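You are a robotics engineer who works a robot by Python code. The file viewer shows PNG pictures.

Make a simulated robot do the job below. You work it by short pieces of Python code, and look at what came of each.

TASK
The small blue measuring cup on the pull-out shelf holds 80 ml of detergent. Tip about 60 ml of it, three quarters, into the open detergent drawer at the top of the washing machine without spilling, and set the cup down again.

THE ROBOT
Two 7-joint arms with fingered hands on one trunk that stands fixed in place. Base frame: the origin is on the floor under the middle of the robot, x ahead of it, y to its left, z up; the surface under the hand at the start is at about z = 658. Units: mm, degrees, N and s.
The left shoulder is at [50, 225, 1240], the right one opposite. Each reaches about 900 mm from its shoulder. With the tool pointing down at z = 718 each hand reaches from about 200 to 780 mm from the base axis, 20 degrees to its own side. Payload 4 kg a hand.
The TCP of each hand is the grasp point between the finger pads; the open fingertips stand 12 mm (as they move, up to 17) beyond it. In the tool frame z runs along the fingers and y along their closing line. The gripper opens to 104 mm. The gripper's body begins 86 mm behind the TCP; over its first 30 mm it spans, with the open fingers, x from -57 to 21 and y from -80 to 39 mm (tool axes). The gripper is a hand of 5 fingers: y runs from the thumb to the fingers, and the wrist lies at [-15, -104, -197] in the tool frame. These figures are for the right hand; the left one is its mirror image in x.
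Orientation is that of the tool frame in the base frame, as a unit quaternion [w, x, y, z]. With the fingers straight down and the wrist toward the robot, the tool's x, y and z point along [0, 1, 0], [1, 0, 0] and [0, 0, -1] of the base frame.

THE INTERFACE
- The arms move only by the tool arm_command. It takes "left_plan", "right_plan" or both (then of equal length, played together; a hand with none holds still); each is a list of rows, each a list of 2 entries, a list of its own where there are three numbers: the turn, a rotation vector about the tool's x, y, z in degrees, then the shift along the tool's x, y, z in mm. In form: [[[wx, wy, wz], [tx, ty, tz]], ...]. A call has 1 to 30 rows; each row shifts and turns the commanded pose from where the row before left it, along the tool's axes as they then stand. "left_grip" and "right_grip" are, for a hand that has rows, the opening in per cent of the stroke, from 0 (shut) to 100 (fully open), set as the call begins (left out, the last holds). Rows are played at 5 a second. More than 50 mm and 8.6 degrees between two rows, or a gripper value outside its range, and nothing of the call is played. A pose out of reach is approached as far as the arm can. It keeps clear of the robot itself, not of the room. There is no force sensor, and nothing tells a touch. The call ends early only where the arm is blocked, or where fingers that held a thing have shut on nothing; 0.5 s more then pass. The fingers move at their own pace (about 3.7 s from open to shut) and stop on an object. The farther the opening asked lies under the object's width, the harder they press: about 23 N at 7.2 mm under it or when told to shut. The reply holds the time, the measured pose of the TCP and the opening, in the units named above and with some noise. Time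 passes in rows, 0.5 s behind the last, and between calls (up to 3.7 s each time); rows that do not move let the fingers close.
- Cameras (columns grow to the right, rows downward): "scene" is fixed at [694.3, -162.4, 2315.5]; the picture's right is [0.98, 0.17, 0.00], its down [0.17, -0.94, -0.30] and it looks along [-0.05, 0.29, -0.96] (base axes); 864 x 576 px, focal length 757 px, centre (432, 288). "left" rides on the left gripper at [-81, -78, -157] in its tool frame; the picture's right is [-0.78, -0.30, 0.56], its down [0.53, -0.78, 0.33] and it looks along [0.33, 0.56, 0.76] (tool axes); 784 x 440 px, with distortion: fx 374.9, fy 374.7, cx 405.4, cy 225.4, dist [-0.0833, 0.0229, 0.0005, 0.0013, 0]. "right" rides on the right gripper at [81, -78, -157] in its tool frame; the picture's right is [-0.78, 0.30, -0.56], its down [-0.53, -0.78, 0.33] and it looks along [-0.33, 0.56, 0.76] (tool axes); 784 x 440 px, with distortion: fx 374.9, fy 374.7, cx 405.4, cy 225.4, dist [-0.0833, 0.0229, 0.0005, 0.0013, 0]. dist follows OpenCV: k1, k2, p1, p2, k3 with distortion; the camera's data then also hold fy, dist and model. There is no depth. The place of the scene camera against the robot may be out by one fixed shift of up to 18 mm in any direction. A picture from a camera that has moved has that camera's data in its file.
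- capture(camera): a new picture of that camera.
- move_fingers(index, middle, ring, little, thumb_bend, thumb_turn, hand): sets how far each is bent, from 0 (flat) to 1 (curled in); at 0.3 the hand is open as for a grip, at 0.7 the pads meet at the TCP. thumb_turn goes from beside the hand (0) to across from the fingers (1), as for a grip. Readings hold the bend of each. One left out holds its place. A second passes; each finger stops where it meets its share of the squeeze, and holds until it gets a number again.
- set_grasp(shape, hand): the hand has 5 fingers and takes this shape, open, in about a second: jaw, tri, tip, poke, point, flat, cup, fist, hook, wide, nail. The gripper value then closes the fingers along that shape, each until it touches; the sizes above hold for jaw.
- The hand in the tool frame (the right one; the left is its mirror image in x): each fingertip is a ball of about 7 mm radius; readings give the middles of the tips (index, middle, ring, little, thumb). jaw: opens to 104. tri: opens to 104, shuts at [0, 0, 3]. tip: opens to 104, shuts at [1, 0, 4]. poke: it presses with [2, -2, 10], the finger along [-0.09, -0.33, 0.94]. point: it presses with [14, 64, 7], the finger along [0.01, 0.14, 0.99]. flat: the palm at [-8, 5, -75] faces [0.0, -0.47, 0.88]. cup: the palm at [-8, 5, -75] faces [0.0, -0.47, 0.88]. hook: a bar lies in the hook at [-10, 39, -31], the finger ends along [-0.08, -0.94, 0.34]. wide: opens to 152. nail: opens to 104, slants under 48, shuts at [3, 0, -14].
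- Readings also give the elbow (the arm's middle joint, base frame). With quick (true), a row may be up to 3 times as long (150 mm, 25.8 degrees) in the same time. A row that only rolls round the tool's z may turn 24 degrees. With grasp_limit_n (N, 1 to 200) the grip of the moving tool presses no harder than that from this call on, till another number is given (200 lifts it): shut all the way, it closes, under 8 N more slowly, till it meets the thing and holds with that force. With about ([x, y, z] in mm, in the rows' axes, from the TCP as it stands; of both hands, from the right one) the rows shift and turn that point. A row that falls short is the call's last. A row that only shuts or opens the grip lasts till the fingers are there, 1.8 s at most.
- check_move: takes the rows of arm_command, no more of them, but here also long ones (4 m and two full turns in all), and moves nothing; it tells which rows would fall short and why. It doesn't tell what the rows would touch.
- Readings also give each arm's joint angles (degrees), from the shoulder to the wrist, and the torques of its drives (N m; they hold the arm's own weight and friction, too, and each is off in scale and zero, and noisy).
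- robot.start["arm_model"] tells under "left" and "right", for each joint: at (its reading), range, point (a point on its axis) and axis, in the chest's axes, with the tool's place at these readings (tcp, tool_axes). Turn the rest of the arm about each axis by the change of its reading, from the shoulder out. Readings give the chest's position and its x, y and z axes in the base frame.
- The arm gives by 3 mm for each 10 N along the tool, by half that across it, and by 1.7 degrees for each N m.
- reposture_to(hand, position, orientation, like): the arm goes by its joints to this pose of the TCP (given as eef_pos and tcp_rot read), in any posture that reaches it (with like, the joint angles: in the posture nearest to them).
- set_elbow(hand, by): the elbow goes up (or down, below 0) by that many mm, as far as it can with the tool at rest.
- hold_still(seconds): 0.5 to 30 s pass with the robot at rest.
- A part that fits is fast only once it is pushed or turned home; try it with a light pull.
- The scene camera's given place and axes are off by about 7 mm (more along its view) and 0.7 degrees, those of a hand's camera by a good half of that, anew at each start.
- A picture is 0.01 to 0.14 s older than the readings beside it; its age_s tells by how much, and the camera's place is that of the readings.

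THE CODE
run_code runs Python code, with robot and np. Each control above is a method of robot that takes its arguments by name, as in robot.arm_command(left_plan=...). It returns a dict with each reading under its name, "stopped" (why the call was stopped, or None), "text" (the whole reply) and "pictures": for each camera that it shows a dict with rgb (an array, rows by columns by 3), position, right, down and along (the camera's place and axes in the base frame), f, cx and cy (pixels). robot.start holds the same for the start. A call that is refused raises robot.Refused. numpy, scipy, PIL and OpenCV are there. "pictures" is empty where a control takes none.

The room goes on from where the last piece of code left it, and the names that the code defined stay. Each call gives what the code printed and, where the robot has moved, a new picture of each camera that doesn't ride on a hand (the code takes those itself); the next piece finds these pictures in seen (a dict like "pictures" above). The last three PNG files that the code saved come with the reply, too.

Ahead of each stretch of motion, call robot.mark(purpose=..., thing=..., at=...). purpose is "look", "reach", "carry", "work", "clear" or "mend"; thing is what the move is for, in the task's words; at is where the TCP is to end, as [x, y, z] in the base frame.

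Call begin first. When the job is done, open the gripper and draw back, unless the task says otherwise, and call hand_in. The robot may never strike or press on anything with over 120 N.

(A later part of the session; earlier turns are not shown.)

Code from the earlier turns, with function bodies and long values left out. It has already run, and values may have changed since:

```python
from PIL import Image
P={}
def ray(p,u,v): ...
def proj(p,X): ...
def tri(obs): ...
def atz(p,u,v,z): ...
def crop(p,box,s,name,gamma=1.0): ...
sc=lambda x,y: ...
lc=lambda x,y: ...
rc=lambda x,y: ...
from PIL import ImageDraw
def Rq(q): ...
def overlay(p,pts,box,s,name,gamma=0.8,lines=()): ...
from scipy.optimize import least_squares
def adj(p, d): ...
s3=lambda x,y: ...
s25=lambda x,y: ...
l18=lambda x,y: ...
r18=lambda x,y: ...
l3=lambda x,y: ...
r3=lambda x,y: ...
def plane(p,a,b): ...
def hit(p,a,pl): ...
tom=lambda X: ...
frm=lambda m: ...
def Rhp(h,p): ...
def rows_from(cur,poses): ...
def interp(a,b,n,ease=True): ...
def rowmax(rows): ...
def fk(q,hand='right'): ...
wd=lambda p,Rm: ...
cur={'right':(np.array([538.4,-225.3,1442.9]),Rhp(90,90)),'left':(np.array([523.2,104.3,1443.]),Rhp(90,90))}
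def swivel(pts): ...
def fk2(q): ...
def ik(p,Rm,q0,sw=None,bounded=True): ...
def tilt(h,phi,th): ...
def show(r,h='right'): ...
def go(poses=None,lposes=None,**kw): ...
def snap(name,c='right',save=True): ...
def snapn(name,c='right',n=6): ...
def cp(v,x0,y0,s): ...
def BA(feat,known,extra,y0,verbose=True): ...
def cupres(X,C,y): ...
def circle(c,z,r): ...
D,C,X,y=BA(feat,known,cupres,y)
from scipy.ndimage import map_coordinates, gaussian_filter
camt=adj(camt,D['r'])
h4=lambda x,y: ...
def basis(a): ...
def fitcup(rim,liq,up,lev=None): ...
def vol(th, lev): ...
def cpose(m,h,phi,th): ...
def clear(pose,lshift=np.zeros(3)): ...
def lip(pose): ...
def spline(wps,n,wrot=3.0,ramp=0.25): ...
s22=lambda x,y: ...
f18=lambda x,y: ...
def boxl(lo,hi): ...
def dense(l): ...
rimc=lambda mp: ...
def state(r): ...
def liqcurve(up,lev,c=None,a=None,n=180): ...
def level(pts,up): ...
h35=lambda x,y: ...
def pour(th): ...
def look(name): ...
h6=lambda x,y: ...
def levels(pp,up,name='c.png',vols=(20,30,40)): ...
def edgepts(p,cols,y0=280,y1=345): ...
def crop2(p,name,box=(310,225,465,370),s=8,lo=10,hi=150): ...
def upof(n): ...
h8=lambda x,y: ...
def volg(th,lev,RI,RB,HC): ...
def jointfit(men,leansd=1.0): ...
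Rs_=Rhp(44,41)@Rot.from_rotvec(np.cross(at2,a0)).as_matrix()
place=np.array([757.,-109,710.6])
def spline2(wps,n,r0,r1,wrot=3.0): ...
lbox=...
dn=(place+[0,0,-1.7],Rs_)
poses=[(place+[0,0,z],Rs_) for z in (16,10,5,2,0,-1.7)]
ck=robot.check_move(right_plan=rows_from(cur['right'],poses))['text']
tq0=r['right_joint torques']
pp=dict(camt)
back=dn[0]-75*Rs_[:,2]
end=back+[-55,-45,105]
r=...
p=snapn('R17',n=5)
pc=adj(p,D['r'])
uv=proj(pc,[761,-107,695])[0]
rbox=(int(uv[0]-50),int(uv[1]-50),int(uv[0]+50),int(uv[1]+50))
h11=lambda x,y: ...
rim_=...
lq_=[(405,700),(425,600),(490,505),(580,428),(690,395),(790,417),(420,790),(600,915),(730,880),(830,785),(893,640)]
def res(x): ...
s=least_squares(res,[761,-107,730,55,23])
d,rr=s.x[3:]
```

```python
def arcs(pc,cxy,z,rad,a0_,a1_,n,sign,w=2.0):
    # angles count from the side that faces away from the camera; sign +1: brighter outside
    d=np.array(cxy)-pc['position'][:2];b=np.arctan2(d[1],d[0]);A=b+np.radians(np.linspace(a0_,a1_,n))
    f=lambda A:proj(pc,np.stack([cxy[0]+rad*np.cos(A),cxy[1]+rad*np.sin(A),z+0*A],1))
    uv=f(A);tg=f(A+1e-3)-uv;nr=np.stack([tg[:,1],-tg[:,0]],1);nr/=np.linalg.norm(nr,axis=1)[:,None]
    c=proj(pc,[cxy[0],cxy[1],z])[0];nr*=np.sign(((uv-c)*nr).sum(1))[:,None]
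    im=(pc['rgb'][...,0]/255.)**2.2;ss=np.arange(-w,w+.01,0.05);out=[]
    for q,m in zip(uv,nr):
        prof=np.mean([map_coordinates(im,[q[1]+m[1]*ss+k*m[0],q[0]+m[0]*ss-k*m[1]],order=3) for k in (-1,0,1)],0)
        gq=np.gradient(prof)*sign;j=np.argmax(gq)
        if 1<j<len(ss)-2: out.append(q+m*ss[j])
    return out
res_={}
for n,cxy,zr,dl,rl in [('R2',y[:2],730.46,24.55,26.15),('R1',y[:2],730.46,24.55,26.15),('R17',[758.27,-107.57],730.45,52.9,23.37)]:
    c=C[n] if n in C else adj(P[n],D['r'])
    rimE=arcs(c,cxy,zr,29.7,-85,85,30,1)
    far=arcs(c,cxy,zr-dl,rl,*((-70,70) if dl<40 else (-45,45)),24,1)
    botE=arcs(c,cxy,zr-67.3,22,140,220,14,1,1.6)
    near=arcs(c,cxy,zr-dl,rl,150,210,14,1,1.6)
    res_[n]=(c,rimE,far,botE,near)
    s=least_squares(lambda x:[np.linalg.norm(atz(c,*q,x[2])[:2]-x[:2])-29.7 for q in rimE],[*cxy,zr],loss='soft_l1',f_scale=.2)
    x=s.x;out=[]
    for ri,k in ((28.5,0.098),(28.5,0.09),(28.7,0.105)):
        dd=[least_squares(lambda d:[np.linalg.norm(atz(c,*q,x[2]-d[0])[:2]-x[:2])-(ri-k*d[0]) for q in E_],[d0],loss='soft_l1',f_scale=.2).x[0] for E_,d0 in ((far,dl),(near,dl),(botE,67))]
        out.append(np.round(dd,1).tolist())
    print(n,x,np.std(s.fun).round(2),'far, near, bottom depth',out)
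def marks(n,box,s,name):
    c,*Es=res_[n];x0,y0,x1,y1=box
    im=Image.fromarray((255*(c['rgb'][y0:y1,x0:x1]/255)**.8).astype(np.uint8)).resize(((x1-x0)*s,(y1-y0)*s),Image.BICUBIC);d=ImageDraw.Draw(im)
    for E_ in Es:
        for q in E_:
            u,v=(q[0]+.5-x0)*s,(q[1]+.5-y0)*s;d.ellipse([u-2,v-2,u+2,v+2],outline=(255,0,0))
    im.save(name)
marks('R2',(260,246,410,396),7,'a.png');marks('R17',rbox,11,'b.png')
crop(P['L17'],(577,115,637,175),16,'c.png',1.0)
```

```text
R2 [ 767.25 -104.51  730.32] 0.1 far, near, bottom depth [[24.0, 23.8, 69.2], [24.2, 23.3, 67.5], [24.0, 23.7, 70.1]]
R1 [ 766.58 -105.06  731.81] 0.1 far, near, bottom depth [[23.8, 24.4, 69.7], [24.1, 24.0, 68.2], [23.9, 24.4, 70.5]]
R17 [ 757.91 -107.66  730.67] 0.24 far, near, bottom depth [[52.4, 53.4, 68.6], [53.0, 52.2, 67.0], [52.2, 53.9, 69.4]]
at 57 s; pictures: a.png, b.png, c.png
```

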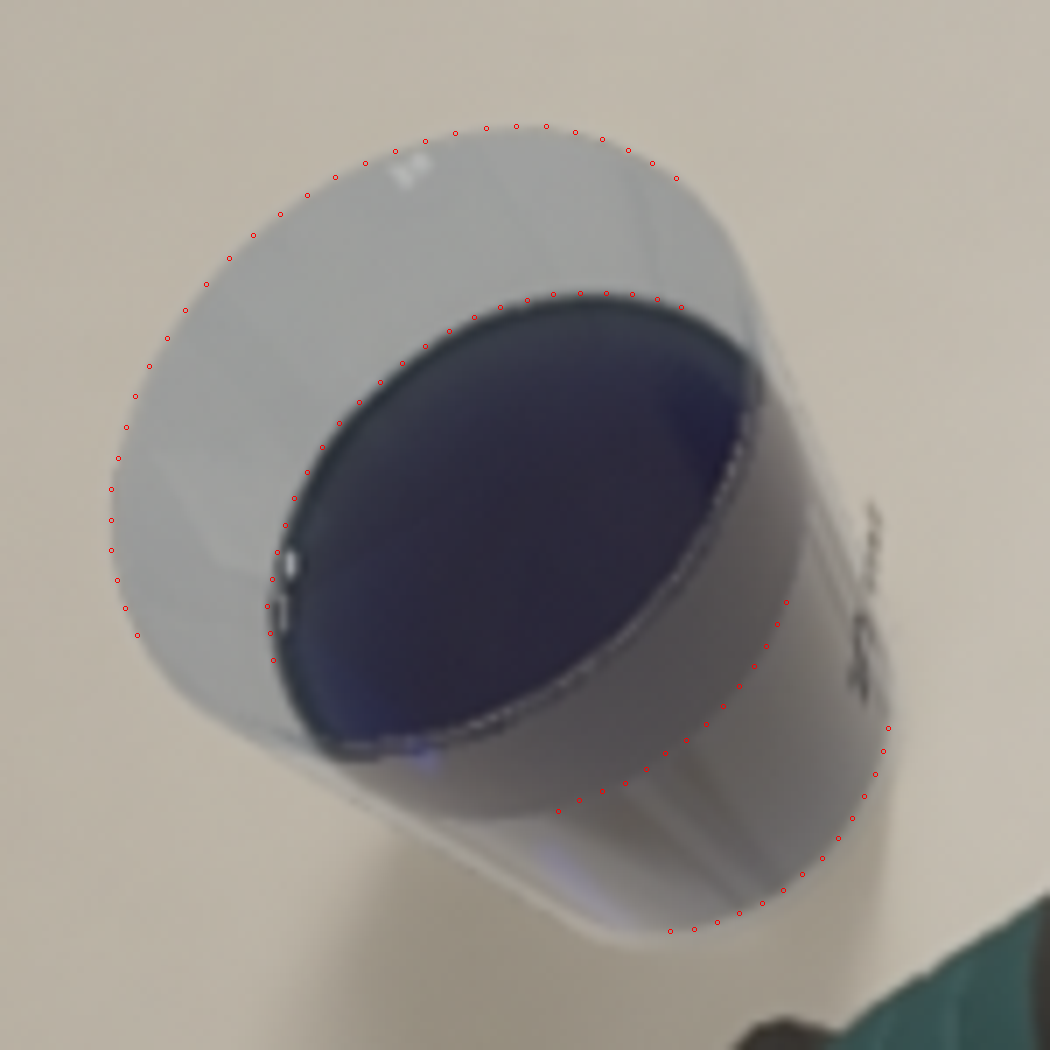

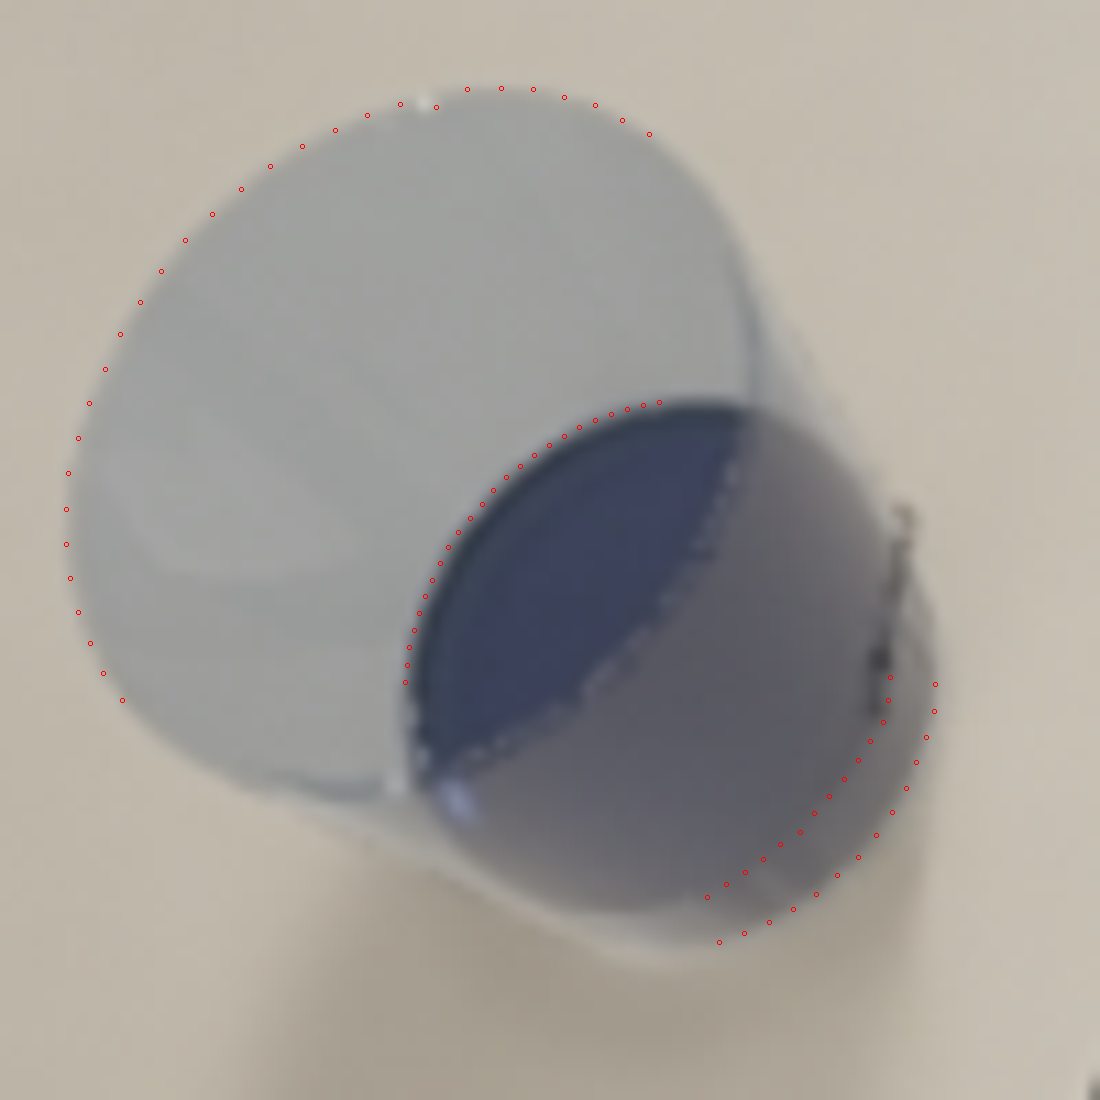

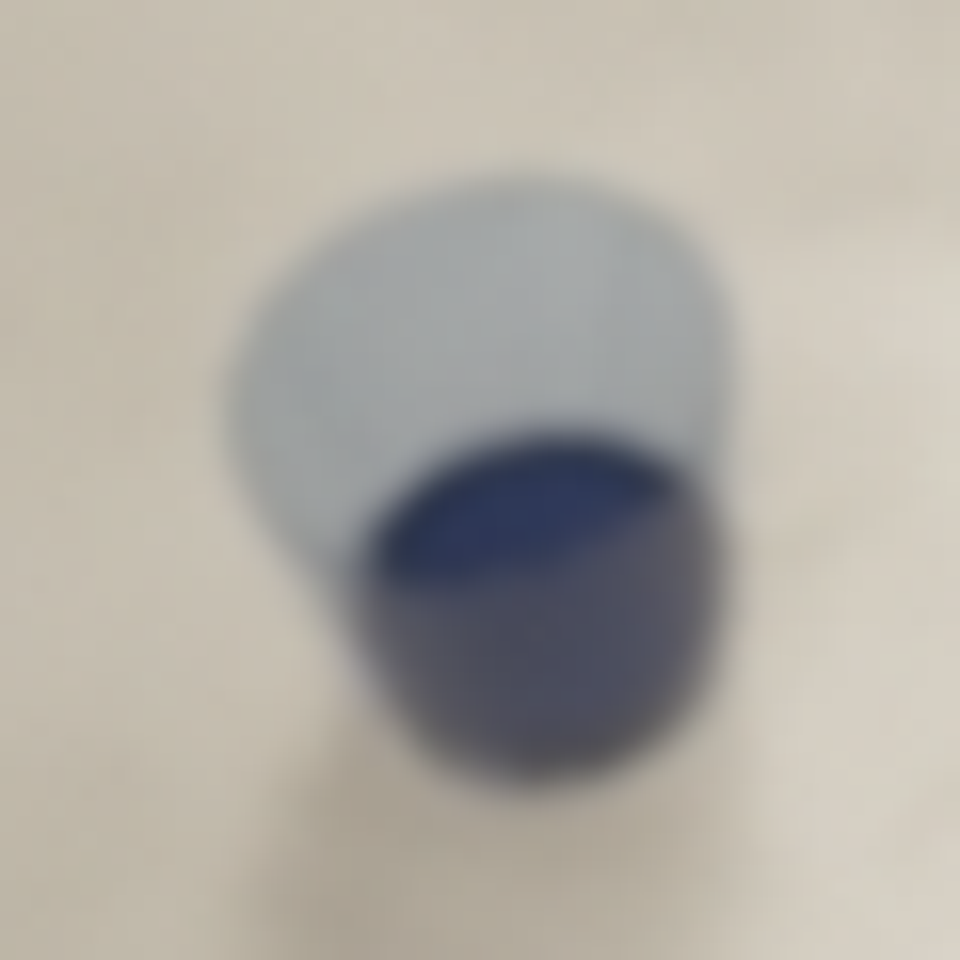

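Request:
hand_in()

```text
Handed in.
```

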